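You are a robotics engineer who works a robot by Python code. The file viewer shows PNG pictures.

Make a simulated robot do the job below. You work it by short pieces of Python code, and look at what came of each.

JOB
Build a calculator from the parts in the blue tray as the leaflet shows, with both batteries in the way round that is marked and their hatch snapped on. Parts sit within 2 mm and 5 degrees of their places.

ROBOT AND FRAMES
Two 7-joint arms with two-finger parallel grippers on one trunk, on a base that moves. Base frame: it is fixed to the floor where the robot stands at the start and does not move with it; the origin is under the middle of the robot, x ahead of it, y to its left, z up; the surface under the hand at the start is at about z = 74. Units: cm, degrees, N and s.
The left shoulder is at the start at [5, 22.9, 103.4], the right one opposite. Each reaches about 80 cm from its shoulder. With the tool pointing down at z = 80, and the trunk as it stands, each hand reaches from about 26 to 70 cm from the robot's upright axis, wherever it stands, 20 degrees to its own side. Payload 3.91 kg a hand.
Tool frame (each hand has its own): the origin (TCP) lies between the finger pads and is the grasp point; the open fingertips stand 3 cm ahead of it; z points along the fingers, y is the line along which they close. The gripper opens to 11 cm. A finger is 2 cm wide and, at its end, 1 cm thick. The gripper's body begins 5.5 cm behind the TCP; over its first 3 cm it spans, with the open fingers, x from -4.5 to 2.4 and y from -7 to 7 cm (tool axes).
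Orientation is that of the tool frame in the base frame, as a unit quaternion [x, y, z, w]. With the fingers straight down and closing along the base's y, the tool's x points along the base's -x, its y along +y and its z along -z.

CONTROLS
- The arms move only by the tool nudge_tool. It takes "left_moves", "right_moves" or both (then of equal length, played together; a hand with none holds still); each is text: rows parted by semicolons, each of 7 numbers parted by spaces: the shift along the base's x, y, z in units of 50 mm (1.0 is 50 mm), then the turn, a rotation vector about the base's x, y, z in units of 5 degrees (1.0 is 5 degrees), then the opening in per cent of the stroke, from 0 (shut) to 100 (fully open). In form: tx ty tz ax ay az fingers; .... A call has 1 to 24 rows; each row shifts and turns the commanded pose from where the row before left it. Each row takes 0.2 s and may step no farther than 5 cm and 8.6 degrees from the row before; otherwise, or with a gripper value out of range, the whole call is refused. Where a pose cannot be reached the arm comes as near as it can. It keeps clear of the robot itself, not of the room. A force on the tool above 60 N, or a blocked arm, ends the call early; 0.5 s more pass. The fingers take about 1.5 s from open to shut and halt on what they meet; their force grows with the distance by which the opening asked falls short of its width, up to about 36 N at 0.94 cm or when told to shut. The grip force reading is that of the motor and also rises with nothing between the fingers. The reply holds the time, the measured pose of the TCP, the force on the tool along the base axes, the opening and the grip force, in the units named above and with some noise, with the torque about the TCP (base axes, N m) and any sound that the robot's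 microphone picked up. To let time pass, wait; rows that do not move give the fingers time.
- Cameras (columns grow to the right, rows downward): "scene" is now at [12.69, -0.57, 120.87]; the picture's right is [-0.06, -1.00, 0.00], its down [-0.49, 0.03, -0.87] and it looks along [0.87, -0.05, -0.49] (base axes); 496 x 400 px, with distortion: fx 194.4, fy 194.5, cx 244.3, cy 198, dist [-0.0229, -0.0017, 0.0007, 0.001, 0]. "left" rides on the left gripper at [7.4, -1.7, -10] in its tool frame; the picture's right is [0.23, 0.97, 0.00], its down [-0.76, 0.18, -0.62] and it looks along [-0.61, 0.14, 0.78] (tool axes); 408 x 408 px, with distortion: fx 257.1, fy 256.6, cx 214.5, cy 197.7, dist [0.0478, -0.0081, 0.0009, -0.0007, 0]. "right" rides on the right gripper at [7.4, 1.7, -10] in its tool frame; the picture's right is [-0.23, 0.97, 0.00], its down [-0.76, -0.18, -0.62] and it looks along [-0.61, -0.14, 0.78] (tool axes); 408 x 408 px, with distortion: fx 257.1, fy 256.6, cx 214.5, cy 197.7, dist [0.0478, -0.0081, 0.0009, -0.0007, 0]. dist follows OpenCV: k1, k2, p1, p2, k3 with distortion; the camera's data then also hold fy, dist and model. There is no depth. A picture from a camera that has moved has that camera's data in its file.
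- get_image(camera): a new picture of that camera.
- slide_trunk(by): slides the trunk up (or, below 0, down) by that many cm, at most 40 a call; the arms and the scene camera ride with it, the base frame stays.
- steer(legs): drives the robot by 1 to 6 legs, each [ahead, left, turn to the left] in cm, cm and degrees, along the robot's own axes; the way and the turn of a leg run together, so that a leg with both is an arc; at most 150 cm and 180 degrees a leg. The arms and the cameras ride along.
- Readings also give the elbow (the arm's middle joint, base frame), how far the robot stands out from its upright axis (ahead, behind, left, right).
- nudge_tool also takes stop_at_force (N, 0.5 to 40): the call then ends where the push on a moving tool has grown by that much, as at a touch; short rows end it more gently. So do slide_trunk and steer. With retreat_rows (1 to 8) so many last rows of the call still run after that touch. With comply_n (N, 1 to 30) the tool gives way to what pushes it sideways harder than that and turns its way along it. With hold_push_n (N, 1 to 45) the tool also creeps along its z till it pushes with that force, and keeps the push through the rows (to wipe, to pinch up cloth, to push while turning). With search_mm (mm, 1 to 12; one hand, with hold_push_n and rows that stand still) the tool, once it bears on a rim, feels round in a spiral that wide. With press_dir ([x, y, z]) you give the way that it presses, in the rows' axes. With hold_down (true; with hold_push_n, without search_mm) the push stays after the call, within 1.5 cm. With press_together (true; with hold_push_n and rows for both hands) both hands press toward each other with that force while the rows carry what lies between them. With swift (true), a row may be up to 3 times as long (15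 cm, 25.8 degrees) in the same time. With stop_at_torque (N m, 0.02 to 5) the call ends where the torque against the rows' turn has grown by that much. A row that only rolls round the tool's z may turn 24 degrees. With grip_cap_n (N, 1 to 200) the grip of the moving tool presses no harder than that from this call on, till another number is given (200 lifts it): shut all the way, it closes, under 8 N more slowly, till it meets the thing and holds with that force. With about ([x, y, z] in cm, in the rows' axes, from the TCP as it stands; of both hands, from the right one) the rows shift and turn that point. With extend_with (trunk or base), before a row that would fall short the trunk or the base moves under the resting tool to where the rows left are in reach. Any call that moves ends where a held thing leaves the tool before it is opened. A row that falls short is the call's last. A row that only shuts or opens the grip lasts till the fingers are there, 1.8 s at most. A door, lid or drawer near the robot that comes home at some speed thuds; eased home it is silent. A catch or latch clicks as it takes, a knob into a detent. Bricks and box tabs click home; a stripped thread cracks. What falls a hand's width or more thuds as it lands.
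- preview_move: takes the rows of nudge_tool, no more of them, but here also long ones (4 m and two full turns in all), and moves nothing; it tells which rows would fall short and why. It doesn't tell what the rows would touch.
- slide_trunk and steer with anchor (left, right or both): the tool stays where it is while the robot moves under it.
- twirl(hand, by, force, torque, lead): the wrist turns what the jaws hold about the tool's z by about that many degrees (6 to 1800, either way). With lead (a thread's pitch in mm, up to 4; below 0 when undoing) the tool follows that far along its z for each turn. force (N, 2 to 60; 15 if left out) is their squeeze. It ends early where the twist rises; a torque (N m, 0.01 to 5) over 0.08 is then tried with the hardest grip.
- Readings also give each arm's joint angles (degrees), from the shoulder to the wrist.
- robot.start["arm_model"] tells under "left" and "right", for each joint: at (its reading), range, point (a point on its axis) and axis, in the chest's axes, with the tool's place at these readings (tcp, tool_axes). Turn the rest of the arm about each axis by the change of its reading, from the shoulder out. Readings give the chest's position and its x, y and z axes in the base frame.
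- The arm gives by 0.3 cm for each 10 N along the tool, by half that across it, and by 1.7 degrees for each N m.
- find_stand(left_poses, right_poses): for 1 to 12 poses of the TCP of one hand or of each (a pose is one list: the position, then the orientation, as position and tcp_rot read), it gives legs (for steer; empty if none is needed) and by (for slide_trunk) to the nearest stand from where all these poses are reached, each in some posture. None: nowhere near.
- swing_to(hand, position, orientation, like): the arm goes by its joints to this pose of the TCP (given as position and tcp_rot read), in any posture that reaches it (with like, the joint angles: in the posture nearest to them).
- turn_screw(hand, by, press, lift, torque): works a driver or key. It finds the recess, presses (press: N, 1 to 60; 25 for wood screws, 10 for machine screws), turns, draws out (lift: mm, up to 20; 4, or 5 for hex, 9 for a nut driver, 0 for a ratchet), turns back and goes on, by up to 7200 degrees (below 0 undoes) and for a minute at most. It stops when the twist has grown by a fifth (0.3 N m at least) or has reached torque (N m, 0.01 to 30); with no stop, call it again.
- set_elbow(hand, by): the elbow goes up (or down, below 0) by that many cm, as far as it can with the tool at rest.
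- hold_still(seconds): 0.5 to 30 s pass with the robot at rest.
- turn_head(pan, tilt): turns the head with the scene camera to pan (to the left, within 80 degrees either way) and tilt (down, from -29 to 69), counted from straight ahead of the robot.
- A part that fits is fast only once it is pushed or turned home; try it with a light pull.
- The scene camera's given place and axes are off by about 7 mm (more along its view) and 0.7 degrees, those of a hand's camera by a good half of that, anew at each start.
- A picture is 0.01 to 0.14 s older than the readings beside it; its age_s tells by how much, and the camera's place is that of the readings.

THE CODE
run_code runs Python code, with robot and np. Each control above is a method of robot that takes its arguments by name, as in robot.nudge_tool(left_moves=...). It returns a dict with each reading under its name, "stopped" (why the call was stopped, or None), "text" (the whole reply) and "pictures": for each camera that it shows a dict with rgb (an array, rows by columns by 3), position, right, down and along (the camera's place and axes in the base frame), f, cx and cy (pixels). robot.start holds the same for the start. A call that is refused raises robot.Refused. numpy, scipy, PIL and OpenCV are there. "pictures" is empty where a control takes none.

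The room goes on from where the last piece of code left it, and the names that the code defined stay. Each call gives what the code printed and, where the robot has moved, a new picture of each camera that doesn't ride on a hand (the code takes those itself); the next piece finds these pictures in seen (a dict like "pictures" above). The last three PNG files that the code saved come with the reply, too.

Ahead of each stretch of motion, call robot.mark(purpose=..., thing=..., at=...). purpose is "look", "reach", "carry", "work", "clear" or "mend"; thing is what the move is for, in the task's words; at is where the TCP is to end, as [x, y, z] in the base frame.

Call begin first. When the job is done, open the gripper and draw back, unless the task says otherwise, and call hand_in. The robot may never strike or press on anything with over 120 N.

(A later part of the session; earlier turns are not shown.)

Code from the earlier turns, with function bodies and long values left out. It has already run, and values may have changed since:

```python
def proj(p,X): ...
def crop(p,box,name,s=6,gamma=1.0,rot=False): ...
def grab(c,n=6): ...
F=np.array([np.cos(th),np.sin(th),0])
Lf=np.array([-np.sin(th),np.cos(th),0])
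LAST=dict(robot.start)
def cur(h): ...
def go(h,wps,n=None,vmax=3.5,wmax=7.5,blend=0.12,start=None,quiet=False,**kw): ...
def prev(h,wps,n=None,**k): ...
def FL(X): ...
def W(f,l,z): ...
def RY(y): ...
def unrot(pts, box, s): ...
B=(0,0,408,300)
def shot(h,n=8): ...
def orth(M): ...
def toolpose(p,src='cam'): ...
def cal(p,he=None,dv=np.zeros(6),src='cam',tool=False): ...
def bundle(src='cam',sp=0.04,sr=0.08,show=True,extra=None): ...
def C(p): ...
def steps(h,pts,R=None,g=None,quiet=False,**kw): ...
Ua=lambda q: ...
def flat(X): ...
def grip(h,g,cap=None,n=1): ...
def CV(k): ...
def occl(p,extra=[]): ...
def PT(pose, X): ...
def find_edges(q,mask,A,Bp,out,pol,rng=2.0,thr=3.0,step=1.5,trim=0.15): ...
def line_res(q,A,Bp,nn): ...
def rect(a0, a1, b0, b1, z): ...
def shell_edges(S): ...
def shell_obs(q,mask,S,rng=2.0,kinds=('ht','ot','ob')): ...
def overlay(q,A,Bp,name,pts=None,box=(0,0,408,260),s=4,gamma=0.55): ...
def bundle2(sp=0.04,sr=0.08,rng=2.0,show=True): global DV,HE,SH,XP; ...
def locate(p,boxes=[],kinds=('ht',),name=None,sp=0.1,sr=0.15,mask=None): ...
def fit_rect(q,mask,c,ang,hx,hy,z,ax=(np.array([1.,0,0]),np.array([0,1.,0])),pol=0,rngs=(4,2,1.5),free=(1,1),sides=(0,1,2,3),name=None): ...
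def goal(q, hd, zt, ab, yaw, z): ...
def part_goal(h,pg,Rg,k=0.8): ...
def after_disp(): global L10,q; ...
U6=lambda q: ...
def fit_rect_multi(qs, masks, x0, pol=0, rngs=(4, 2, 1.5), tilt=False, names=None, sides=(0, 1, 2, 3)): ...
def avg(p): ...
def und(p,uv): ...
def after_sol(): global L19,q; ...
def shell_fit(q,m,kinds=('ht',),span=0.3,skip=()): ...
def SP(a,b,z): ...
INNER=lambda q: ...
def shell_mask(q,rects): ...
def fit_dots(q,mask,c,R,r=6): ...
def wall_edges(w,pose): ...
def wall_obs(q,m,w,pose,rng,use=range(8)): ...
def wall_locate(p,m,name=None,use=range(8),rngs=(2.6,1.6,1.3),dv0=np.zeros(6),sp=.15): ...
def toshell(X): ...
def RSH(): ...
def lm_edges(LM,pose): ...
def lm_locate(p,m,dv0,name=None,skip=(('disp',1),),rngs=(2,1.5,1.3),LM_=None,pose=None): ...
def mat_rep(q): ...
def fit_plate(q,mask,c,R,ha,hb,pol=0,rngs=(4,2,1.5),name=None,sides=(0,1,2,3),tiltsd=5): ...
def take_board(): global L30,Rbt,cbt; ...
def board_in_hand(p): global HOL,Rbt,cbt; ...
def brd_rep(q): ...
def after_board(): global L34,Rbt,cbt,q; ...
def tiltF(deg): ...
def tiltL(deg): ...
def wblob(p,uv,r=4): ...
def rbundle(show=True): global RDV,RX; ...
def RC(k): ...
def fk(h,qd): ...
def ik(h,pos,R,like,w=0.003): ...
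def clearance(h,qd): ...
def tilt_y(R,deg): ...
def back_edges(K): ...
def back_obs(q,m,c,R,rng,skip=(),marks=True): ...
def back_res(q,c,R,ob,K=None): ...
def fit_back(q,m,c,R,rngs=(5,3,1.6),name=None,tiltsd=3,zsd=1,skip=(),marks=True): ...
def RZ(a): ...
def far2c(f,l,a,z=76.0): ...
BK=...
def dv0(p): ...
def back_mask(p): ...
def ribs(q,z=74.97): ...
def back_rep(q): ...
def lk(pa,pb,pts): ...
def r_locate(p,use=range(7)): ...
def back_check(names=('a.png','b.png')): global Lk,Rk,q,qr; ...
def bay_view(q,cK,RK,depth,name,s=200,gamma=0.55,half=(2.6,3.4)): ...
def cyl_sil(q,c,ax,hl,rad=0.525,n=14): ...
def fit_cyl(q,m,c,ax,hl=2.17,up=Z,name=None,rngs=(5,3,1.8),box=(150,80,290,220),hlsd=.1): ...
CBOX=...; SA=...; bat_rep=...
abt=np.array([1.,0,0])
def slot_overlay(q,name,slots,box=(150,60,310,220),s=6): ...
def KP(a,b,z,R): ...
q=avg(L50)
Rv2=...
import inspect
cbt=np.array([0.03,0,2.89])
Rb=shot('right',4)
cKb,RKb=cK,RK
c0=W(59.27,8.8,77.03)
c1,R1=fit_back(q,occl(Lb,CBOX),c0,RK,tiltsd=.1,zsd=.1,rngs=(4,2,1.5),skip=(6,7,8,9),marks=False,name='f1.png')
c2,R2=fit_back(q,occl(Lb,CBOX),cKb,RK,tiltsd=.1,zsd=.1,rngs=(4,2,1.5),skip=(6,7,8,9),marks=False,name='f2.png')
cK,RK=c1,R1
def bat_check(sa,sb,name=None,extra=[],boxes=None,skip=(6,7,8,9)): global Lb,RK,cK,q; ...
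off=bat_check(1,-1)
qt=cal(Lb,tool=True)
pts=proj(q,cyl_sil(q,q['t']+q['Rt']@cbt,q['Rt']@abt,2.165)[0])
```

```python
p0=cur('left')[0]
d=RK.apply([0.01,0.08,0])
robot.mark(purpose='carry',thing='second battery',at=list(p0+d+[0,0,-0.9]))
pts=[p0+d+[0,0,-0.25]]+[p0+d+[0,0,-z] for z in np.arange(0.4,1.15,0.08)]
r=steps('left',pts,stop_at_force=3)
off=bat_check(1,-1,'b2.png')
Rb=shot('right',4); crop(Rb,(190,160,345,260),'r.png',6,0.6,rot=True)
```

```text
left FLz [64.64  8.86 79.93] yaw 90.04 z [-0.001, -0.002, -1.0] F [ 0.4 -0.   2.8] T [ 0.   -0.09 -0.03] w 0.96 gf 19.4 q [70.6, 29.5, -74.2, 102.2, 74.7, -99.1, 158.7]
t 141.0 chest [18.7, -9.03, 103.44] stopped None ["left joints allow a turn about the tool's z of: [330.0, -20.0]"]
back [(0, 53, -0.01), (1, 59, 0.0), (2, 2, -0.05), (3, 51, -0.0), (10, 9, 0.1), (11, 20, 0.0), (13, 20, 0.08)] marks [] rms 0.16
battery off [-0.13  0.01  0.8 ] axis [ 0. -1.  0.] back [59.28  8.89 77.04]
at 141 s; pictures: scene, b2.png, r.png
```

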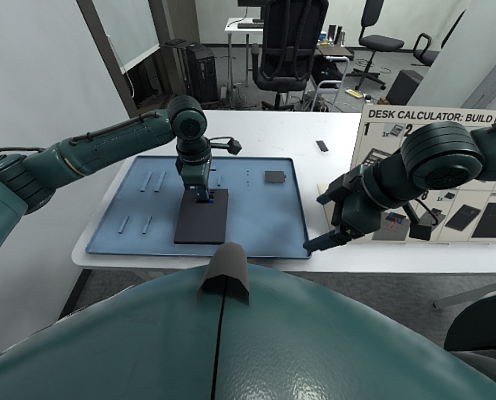

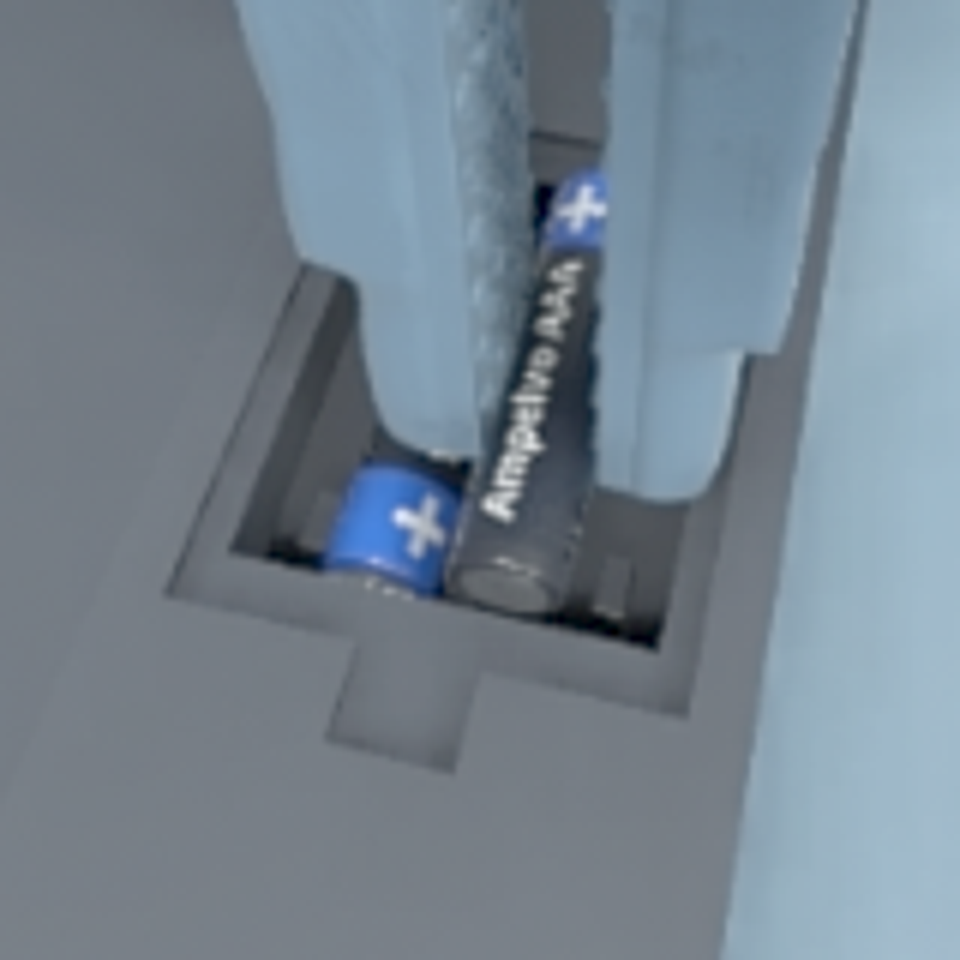

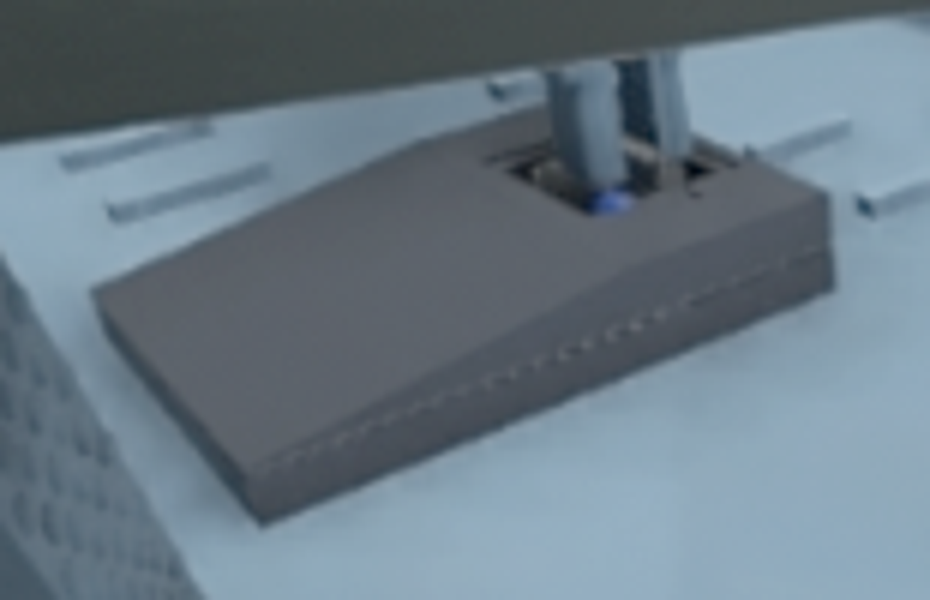

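```python
p0=cur('left')[0]
r=steps('left',[p0+RK.apply([0.09,0,0.12])])
off=bat_check(1,-1,'b2.png')
```

```text
left FLz [64.65  8.95 79.96] yaw 90.04 z [-0.004, -0.002, -1.0] F [-0.4  0.5 -0.6] T [-0.    0.03  0.02] w 0.96 gf 18.9 q [70.6, 29.3, -74.1, 101.7, 74.9, -99.2, 158.4]
t 141.7 chest [18.7, -9.02, 103.43] stopped None ["left joints allow a turn about the tool's z of: [330.0, -20.0]"]
back [(0, 53, -0.01), (1, 58, 0.0), (2, 2, -0.06), (3, 52, -0.0), (10, 9, 0.19), (11, 20, 0.0), (13, 20, 0.05)] marks [] rms 0.14
battery off [-0.09  0.03  0.81] axis [ 0. -1.  0.] back [59.37  8.91 77.03]
at 142 s; pictures: scene, b2.png
```

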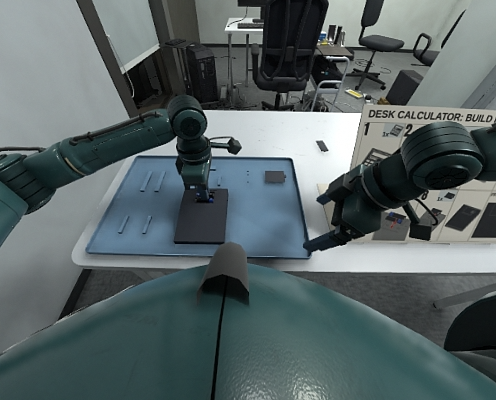

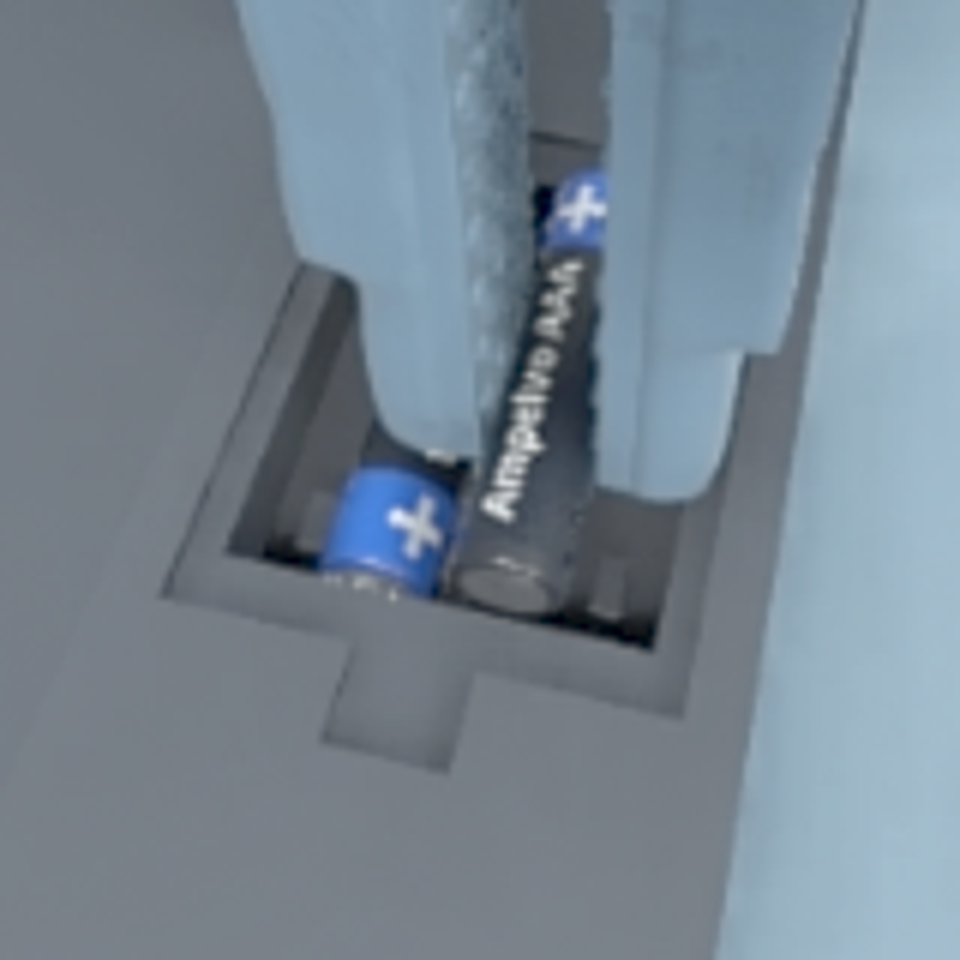

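```python
r=grip('left',12.5,n=2)
off=bat_check(1,-1,'b2.png')
slot_overlay(q,'so.png',[(1,-1),(-1,1)])
Rb=shot('right',4); crop(Rb,(190,160,345,260),'r.png',6,0.6,rot=True)
```

```text
left FLz [64.69  8.95 79.96] yaw 90.04 z [-0.004, -0.002, -1.0] F [ 1.1 -0.3  0.5] T [ 0.01 -0.02 -0.03] w 1.39 gf 0.1 q [70.6, 29.3, -74.1, 101.7, 74.9, -99.2, 158.4]
t 142.5 chest [18.71, -9.03, 103.43] stopped None ['left_mean force: [-0.07, -0.01, 0.39]', 'right_mean force: [0.12, -0.15, -0.24]', "left joints allow a turn about the tool's z of: [330.0, -20.0]"]
back [(0, 53, -0.1), (1, 58, 0.0), (2, 10, -0.05), (3, 47, -0.0), (10, 9, 0.1), (11, 20, 0.0), (13, 22, 0.14)] marks [] rms 0.17
battery off [-0.08  0.03  0.81] axis [ 0. -1.  0.] back [59.4   8.9  77.03]
at 143 s; pictures: scene, b2.png, so.png, r.png
```

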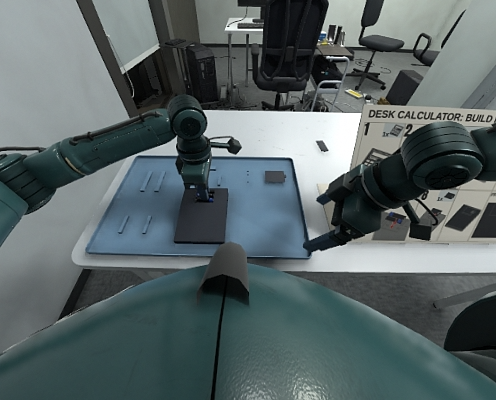

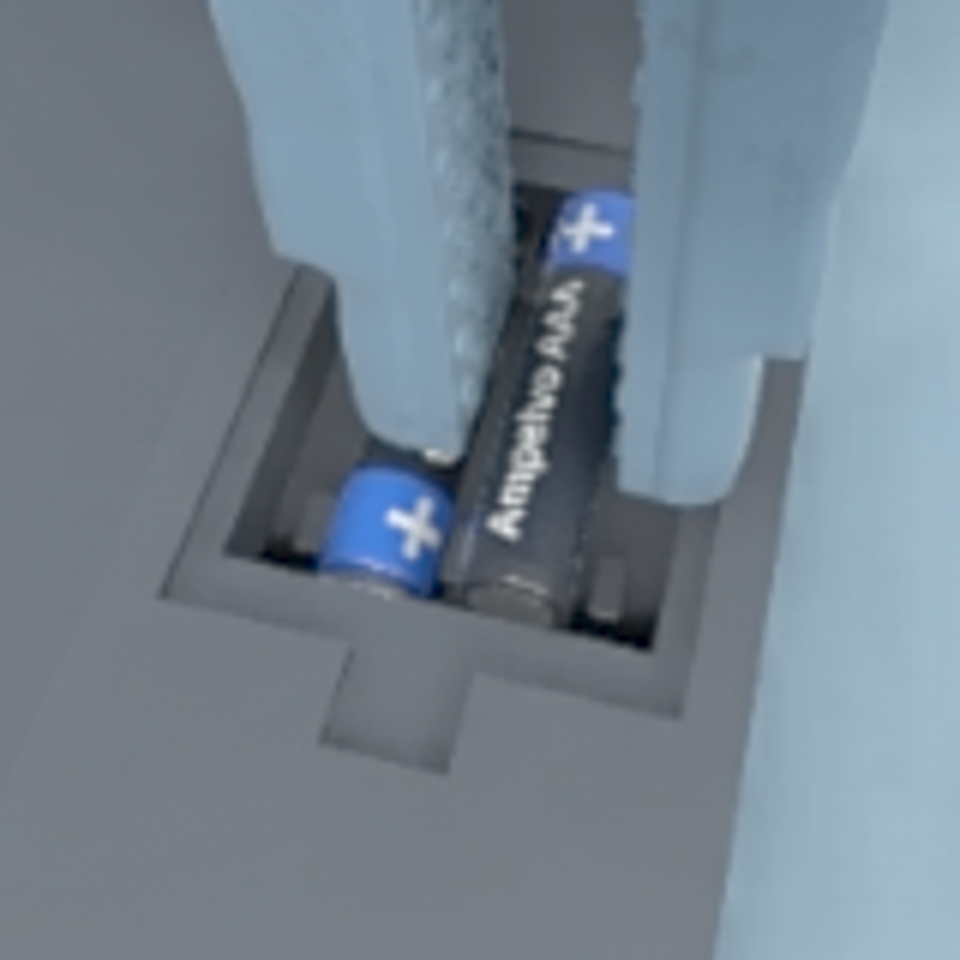

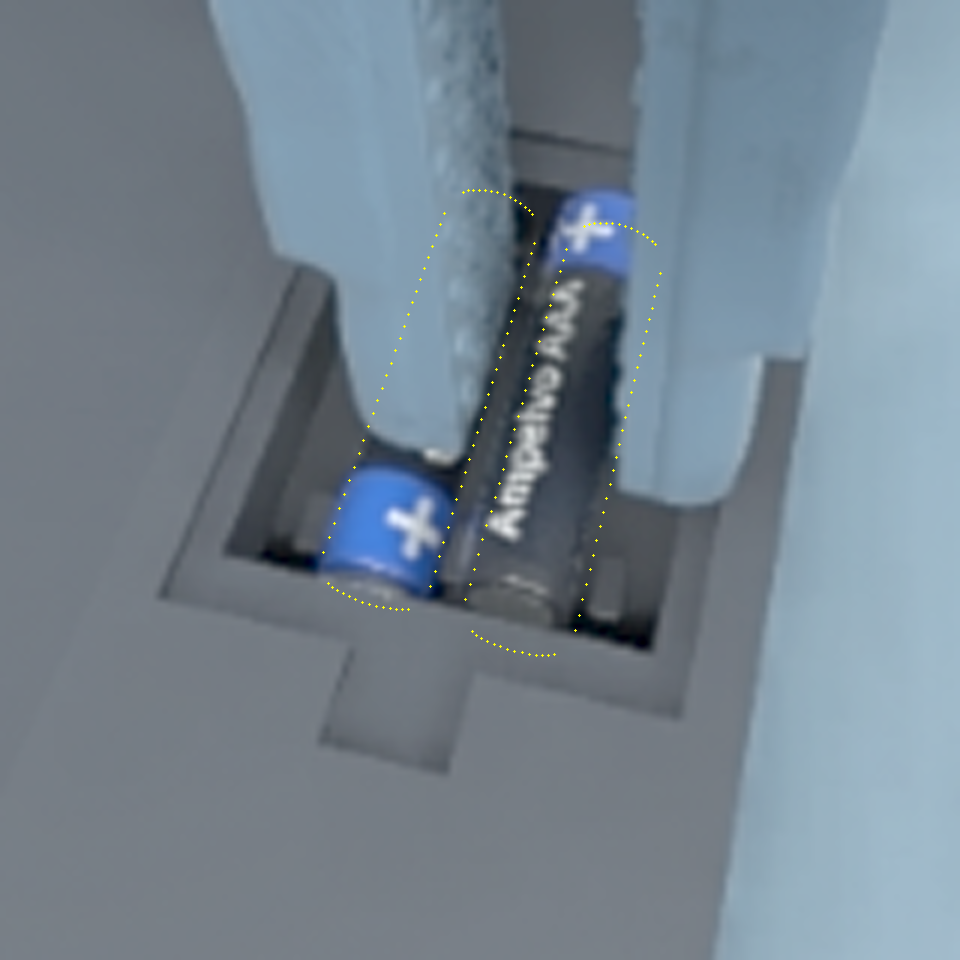

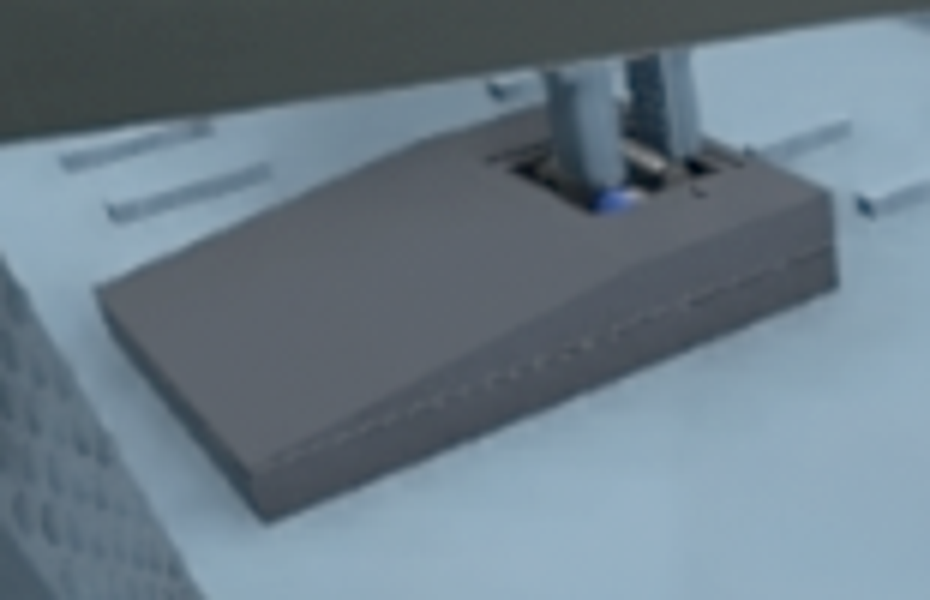

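```python
corr=q['tcp']-q['t']
print(corr)
robot.mark(purpose='work',thing='second battery',at=list(KP(SA-0.1,-0.05,-0.3,Rv2)+corr))
r=steps('left',[KP(SA-0.09,-0.02,0.5,Rv2)+corr,KP(SA-0.1,-0.05,0.7,Rv2)+corr,KP(SA-0.1,-0.05,0.7,Rv2)+corr],R=Rv2,g=[12.5,12.5,0],grip_cap_n=200)
off=bat_check(1,-1,'b2.png')
print(RK.inv().apply(q['t']+q['Rt']@[0,0,3.12]-cK)-[BK['ma'],0,0])
```

```text
[-0.02  0.05 -0.03]
left FLz [64.67  8.8  80.82] yaw 90.20 z [0.003, -0.002, -1.0] F [-0.2 -0.6  0.4] T [-0.01 -0.03  0.01] w 0.03 gf 27.3 q [71.3, 29.2, -73.6, 102.3, 75.2, -99.8, 159.0]
t 143.3 chest [18.71, -9.03, 103.43] stopped None ["left joints allow a turn about the tool's z of: [330.0, -20.0]"]
back [(0, 110, -0.1), (1, 65, -0.0), (3, 61, -0.0), (10, 22, 0.1), (11, 22, -0.0), (13, 21, 0.1)] marks [] rms 0.18
battery off [-0.1  -0.14  1.61] axis [ 0. -1.  0.] back [59.4   8.95 77.07]
[ 0.61 -0.17  0.63]
at 143 s; pictures: scene, b2.png
```

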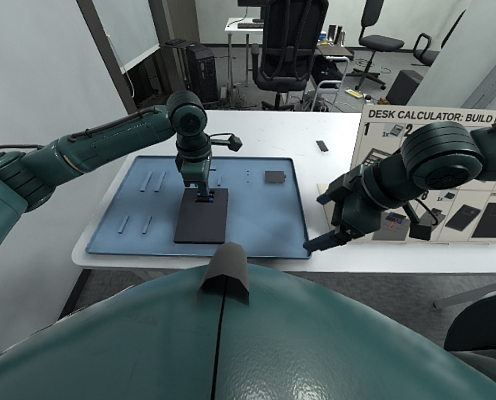

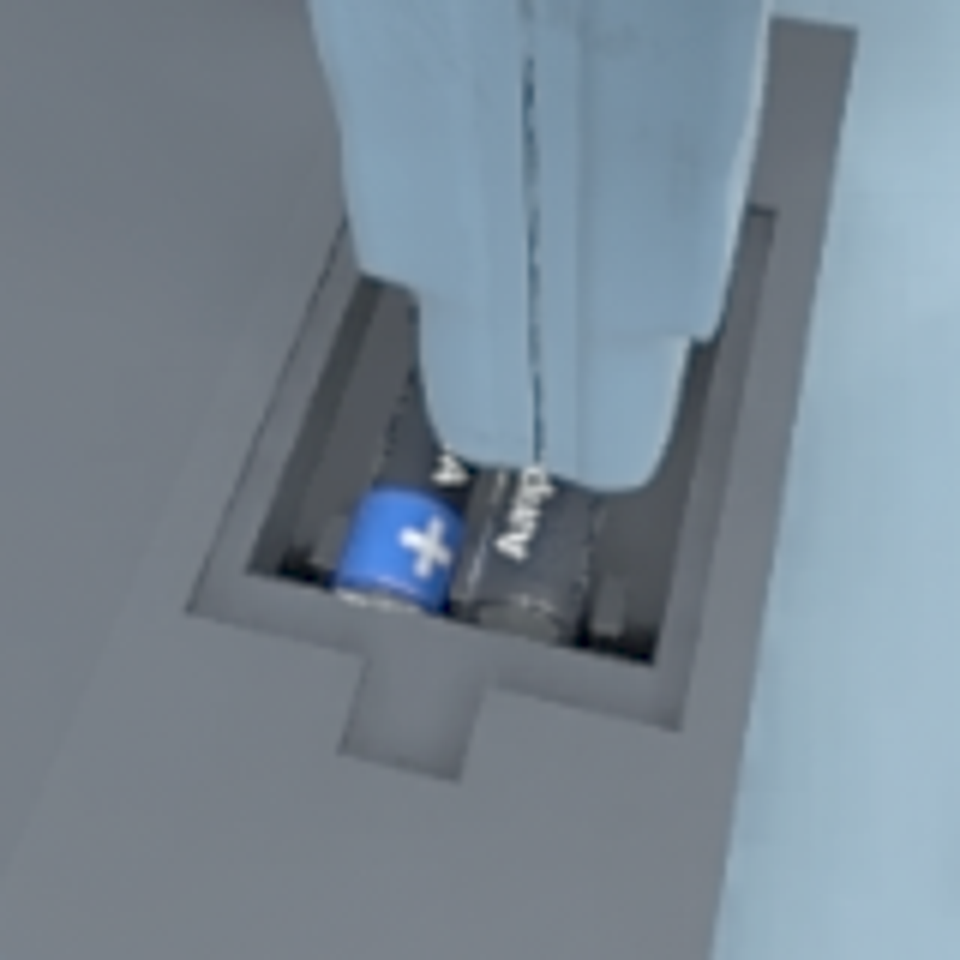

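```python
p0=cur('left')[0]+RK.apply([0,0.08,0])
r=steps('left',[p0-[0,0,z] for z in [0.25]+list(np.arange(0.4,1.66,0.1))],stop_at_force=14)
print([l for l in r['text'].split('\n') if 'heard' in l or 'sound' in l])
off=bat_check(1,-1,'b2.png')
print(RK.inv().apply(q['t']+q['Rt']@[0,0,3.12]-cK)-[BK['ma'],0,0])
slot_overlay(q,'so.png',[(1,-1),(-1,1)])
```

```text
left FLz [64.61  8.76 79.85] yaw 90.10 z [0.006, -0.002, -1.0] F [-1.9  0.6 10.6] T [0.01 0.05 0.04] w 0.03 gf 28.2 q [70.3, 29.3, -74.1, 102.0, 74.0, -98.9, 158.5]
t 146.3 chest [18.66, -9.13, 103.48] stopped None ["left joints allow a turn about the tool's z of: [330.0, -20.0]", 'heard: snap']
['heard: snap']
back [(0, 110, -0.1), (1, 56, -0.0), (3, 61, -0.0), (10, 9, 0.1), (11, 18, 0.1), (13, 21, 0.1)] marks [] rms 0.17
battery off [-0.05 -0.03  0.66] axis [ 0. -1.  0.] back [59.31  8.82 77.02]
[ 0.66 -0.06 -0.32]
at 146 s; pictures: scene, b2.png, so.png
```

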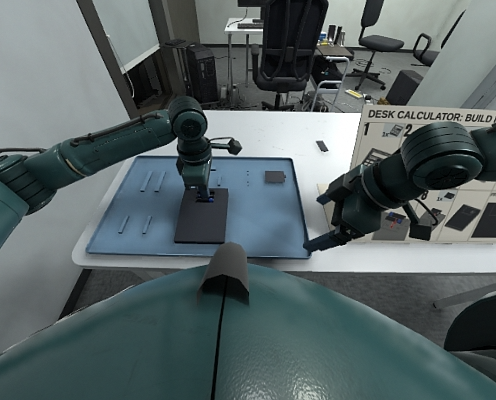

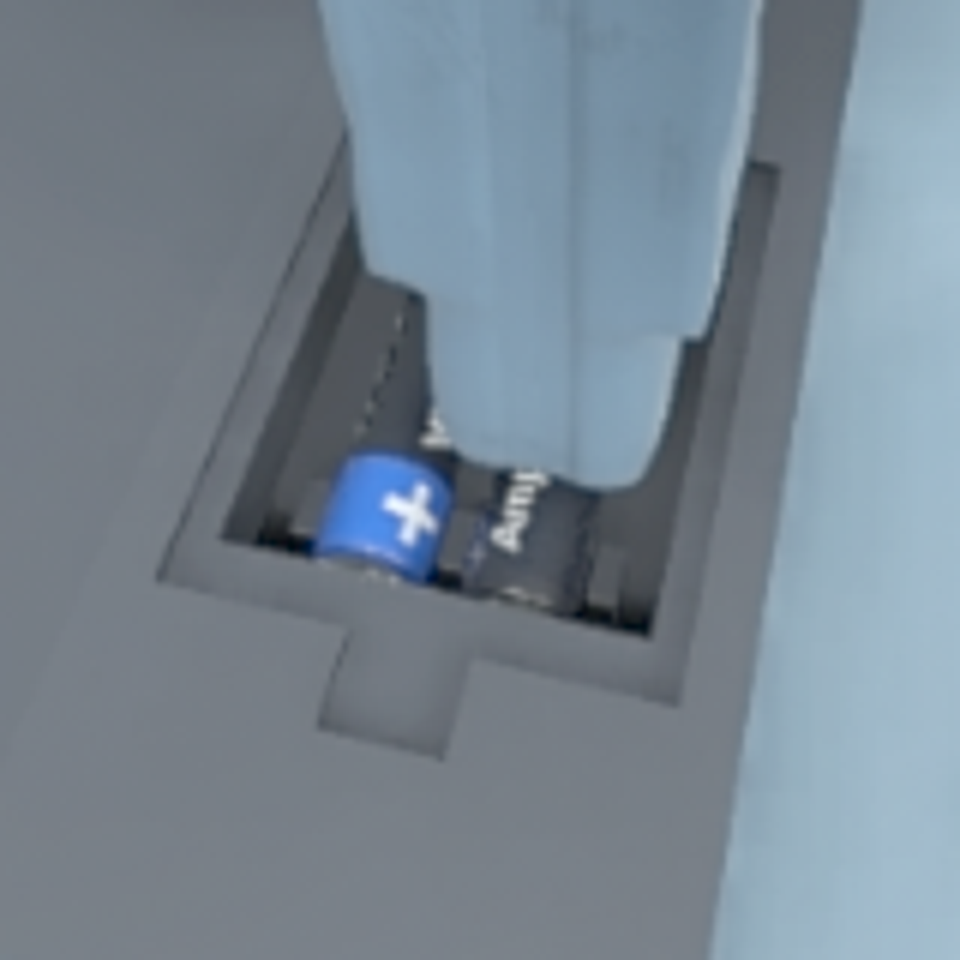

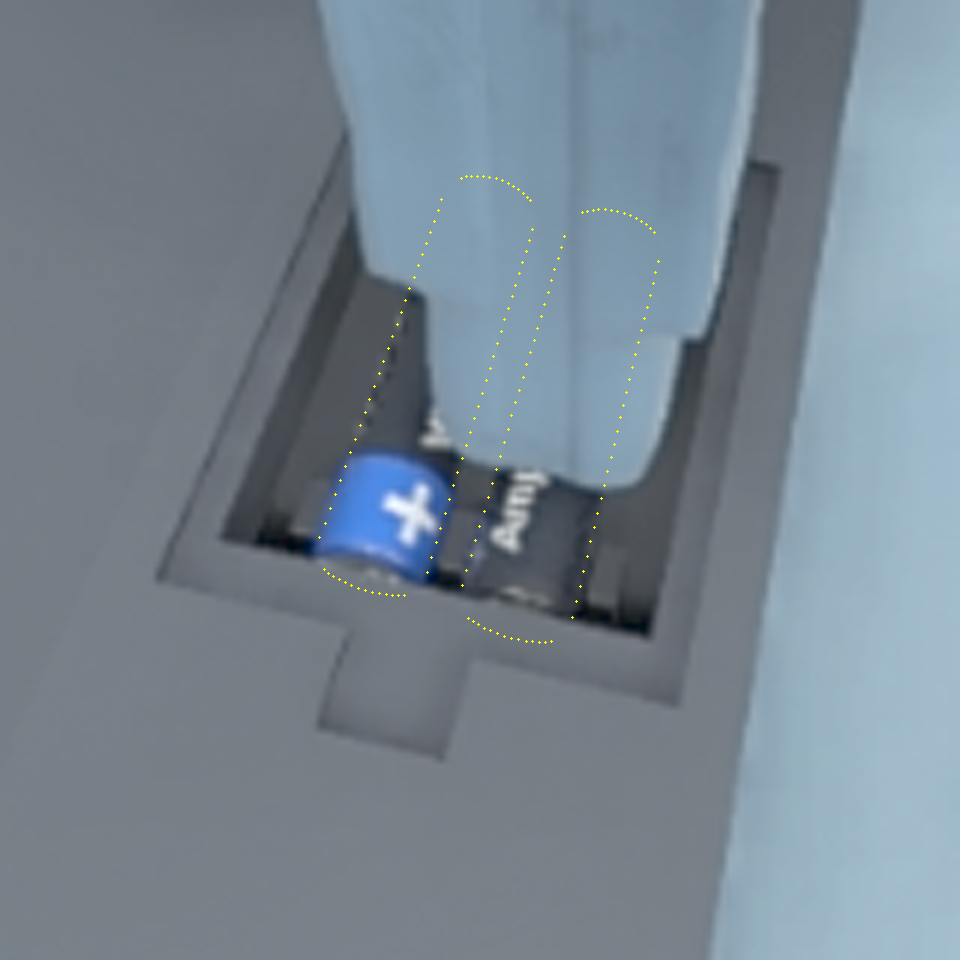

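```python
p0=cur('left')[0]
wps=[(p0+[0,0,3.0],None,20),(W(73.6,-10.83,82.5),RY(89),54),(W(73.6,-10.83,78.0),RY(89),54)]
prev('left',wps)
S=grab('scene'); crop(S,(200,100,440,270),'s.png',5,0.8)
print(FL(np.array(LAST['right_position'])), FL(np.array(LAST['right_elbow'])) if 'right_elbow' in LAST else [k for k in LAST])
```

```text
every row is in reach
[[ 51.98 -16.95  85.96]] [[ 39.48 -50.39 113.04]]
at 146 s; pictures: scene, s.png
```

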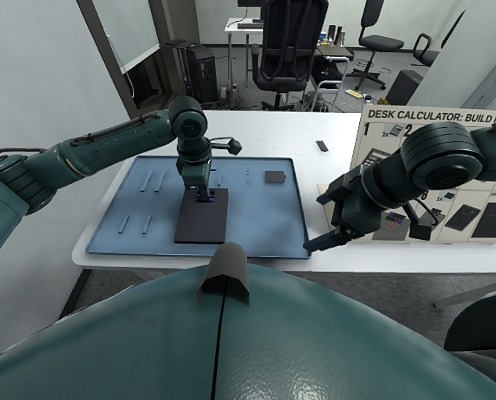

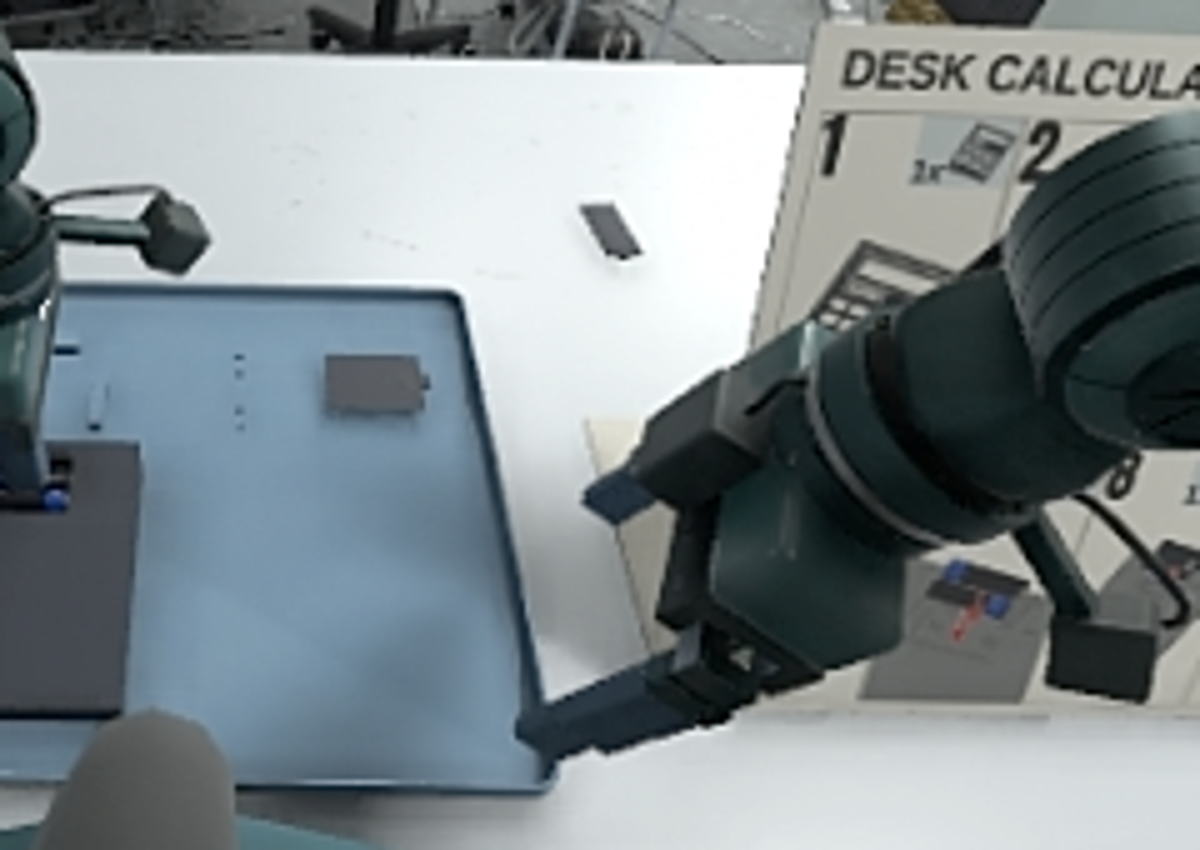

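```python
robot.mark(purpose='reach',thing='battery hatch',at=list(W(73.6,-10.83,78.0)))
p0=cur('left')[0]
r=go('left',[(p0+[0,0,3.2],None,0),(W(73.6,-10.83,82.6),RY(89),56),(W(73.6,-10.83,80.6),RY(89),56)])
Lh=shot('left',10); qh=avg(Lh)
crop(Lh,B,'l.png',3,0.6,rot=True)
Rb=shot('right',6); crop(Rb,(90,130,345,280),'r.png',5,0.6,rot=True)
S=shot('scene',6); crop(S,(165,150,305,250),'s.png',8,0.7)
```

```text
left FLz [ 73.57 -10.78  79.89] yaw 89.12 z [-0.007, 0.004, -1.0] F [ 0.1 -0.7 -0.3] T [0.01 0.01 0.  ] w 6.12 gf 0.0 q [78.9, -15.1, -76.2, 41.3, 70.6, -93.1, 143.1]
t 149.0 chest [18.64, -9.13, 103.4] stopped None ["left joints allow a turn about the tool's z of: [310.0, -30.0]"]
Traceback (most recent call last):
  File "code97", line 7, in <module>
    S=shot('scene',6); crop(S,(165,150,305,250),'s.png',8,0.7)
  File "code9", line 7, in shot
    p=grab(h,n); p['tcp']=np.array(LAST[h+'_position']); p['quat']=np.array(LAST[h+'_tcp_rot']); p['h']=h; p['w']=LAST[h+'_grip_width']; return p
                                   ~~~~^^^^^^^^^^^^^^^
KeyError: 'scene_position'
at 149 s; pictures: scene, l.png, r.png
```

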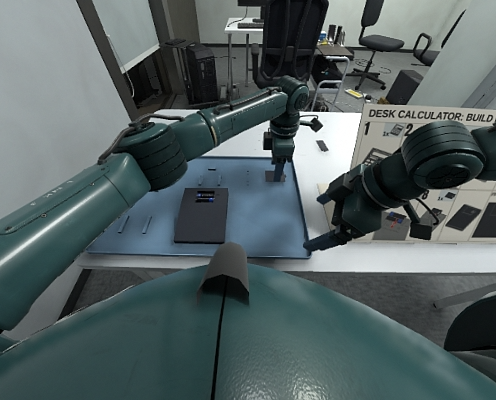

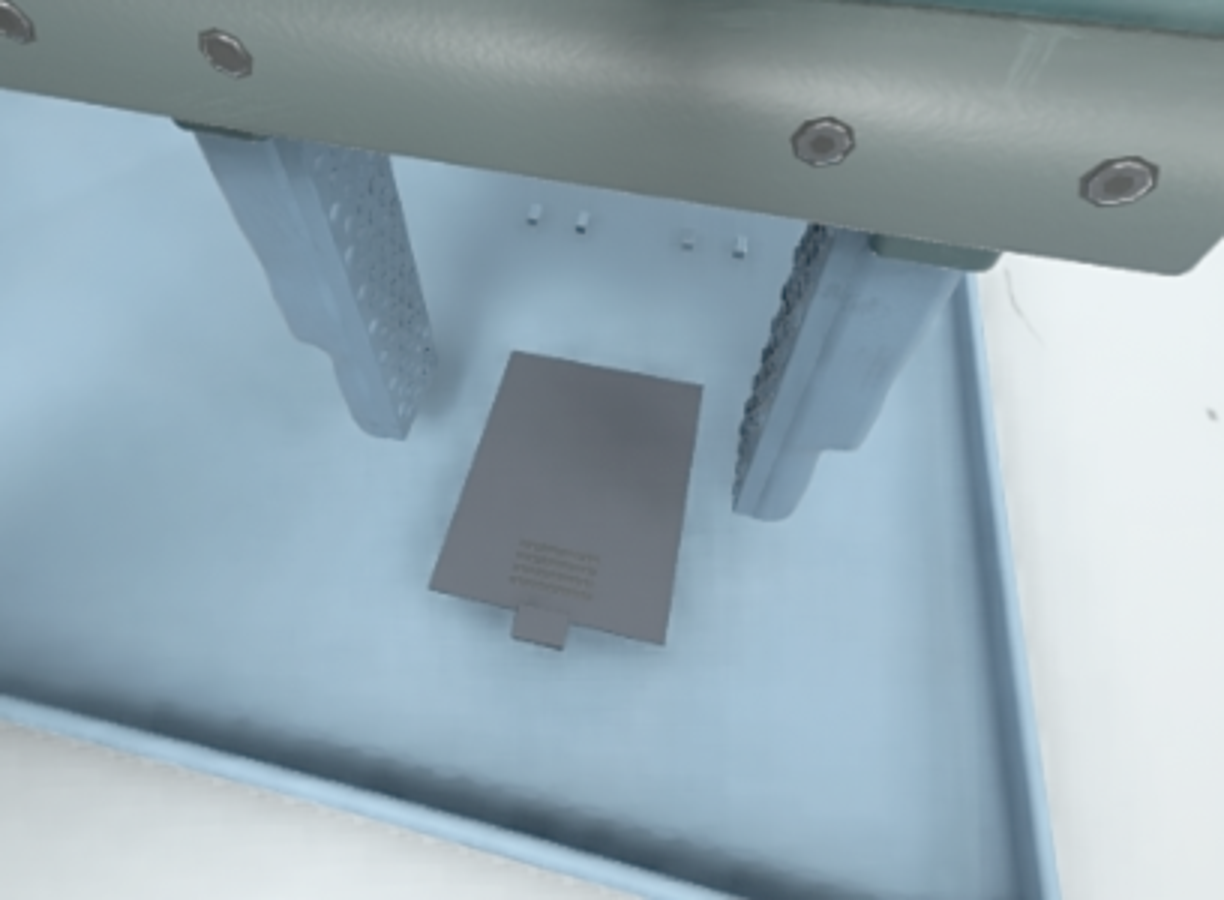

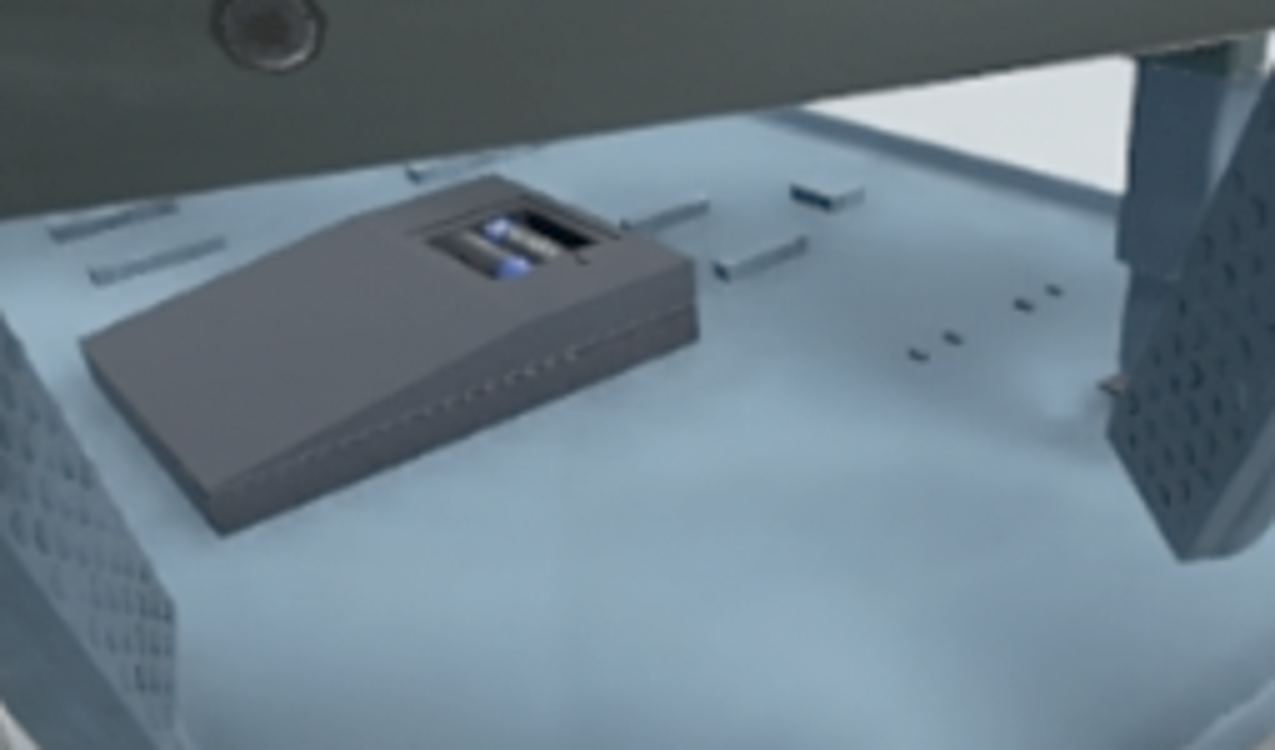

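```python
m=occl(Lh)
for z in (74.9,75.1,75.3):
    print(z, fit_rect(qh,m,(73.6,-10.83),-1,2.285,2.865,z,ax=(F,Lf),name='h.png' if z==75.1 else None))
crop(Lh,(150,60,310,220),'hc.png',6,0.6,rot=True)
```

```text
rect [73.583, -10.706, -0.776, 2.332, 2.966] n [55 55 43 34] rms 0.12
74.9 [ 73.58 -10.71  -0.78   2.33   2.97]
rect [73.605, -10.804, -0.782, 2.301, 2.927] n [54 54 42 33] rms 0.13
75.1 [ 73.61 -10.8   -0.78   2.3    2.93]
rect [73.627, -10.903, -0.769, 2.271, 2.888] n [53 53 42 33] rms 0.13
75.3 [ 73.63 -10.9   -0.77   2.27   2.89]
at 149 s; pictures: h.png, hc.png
```

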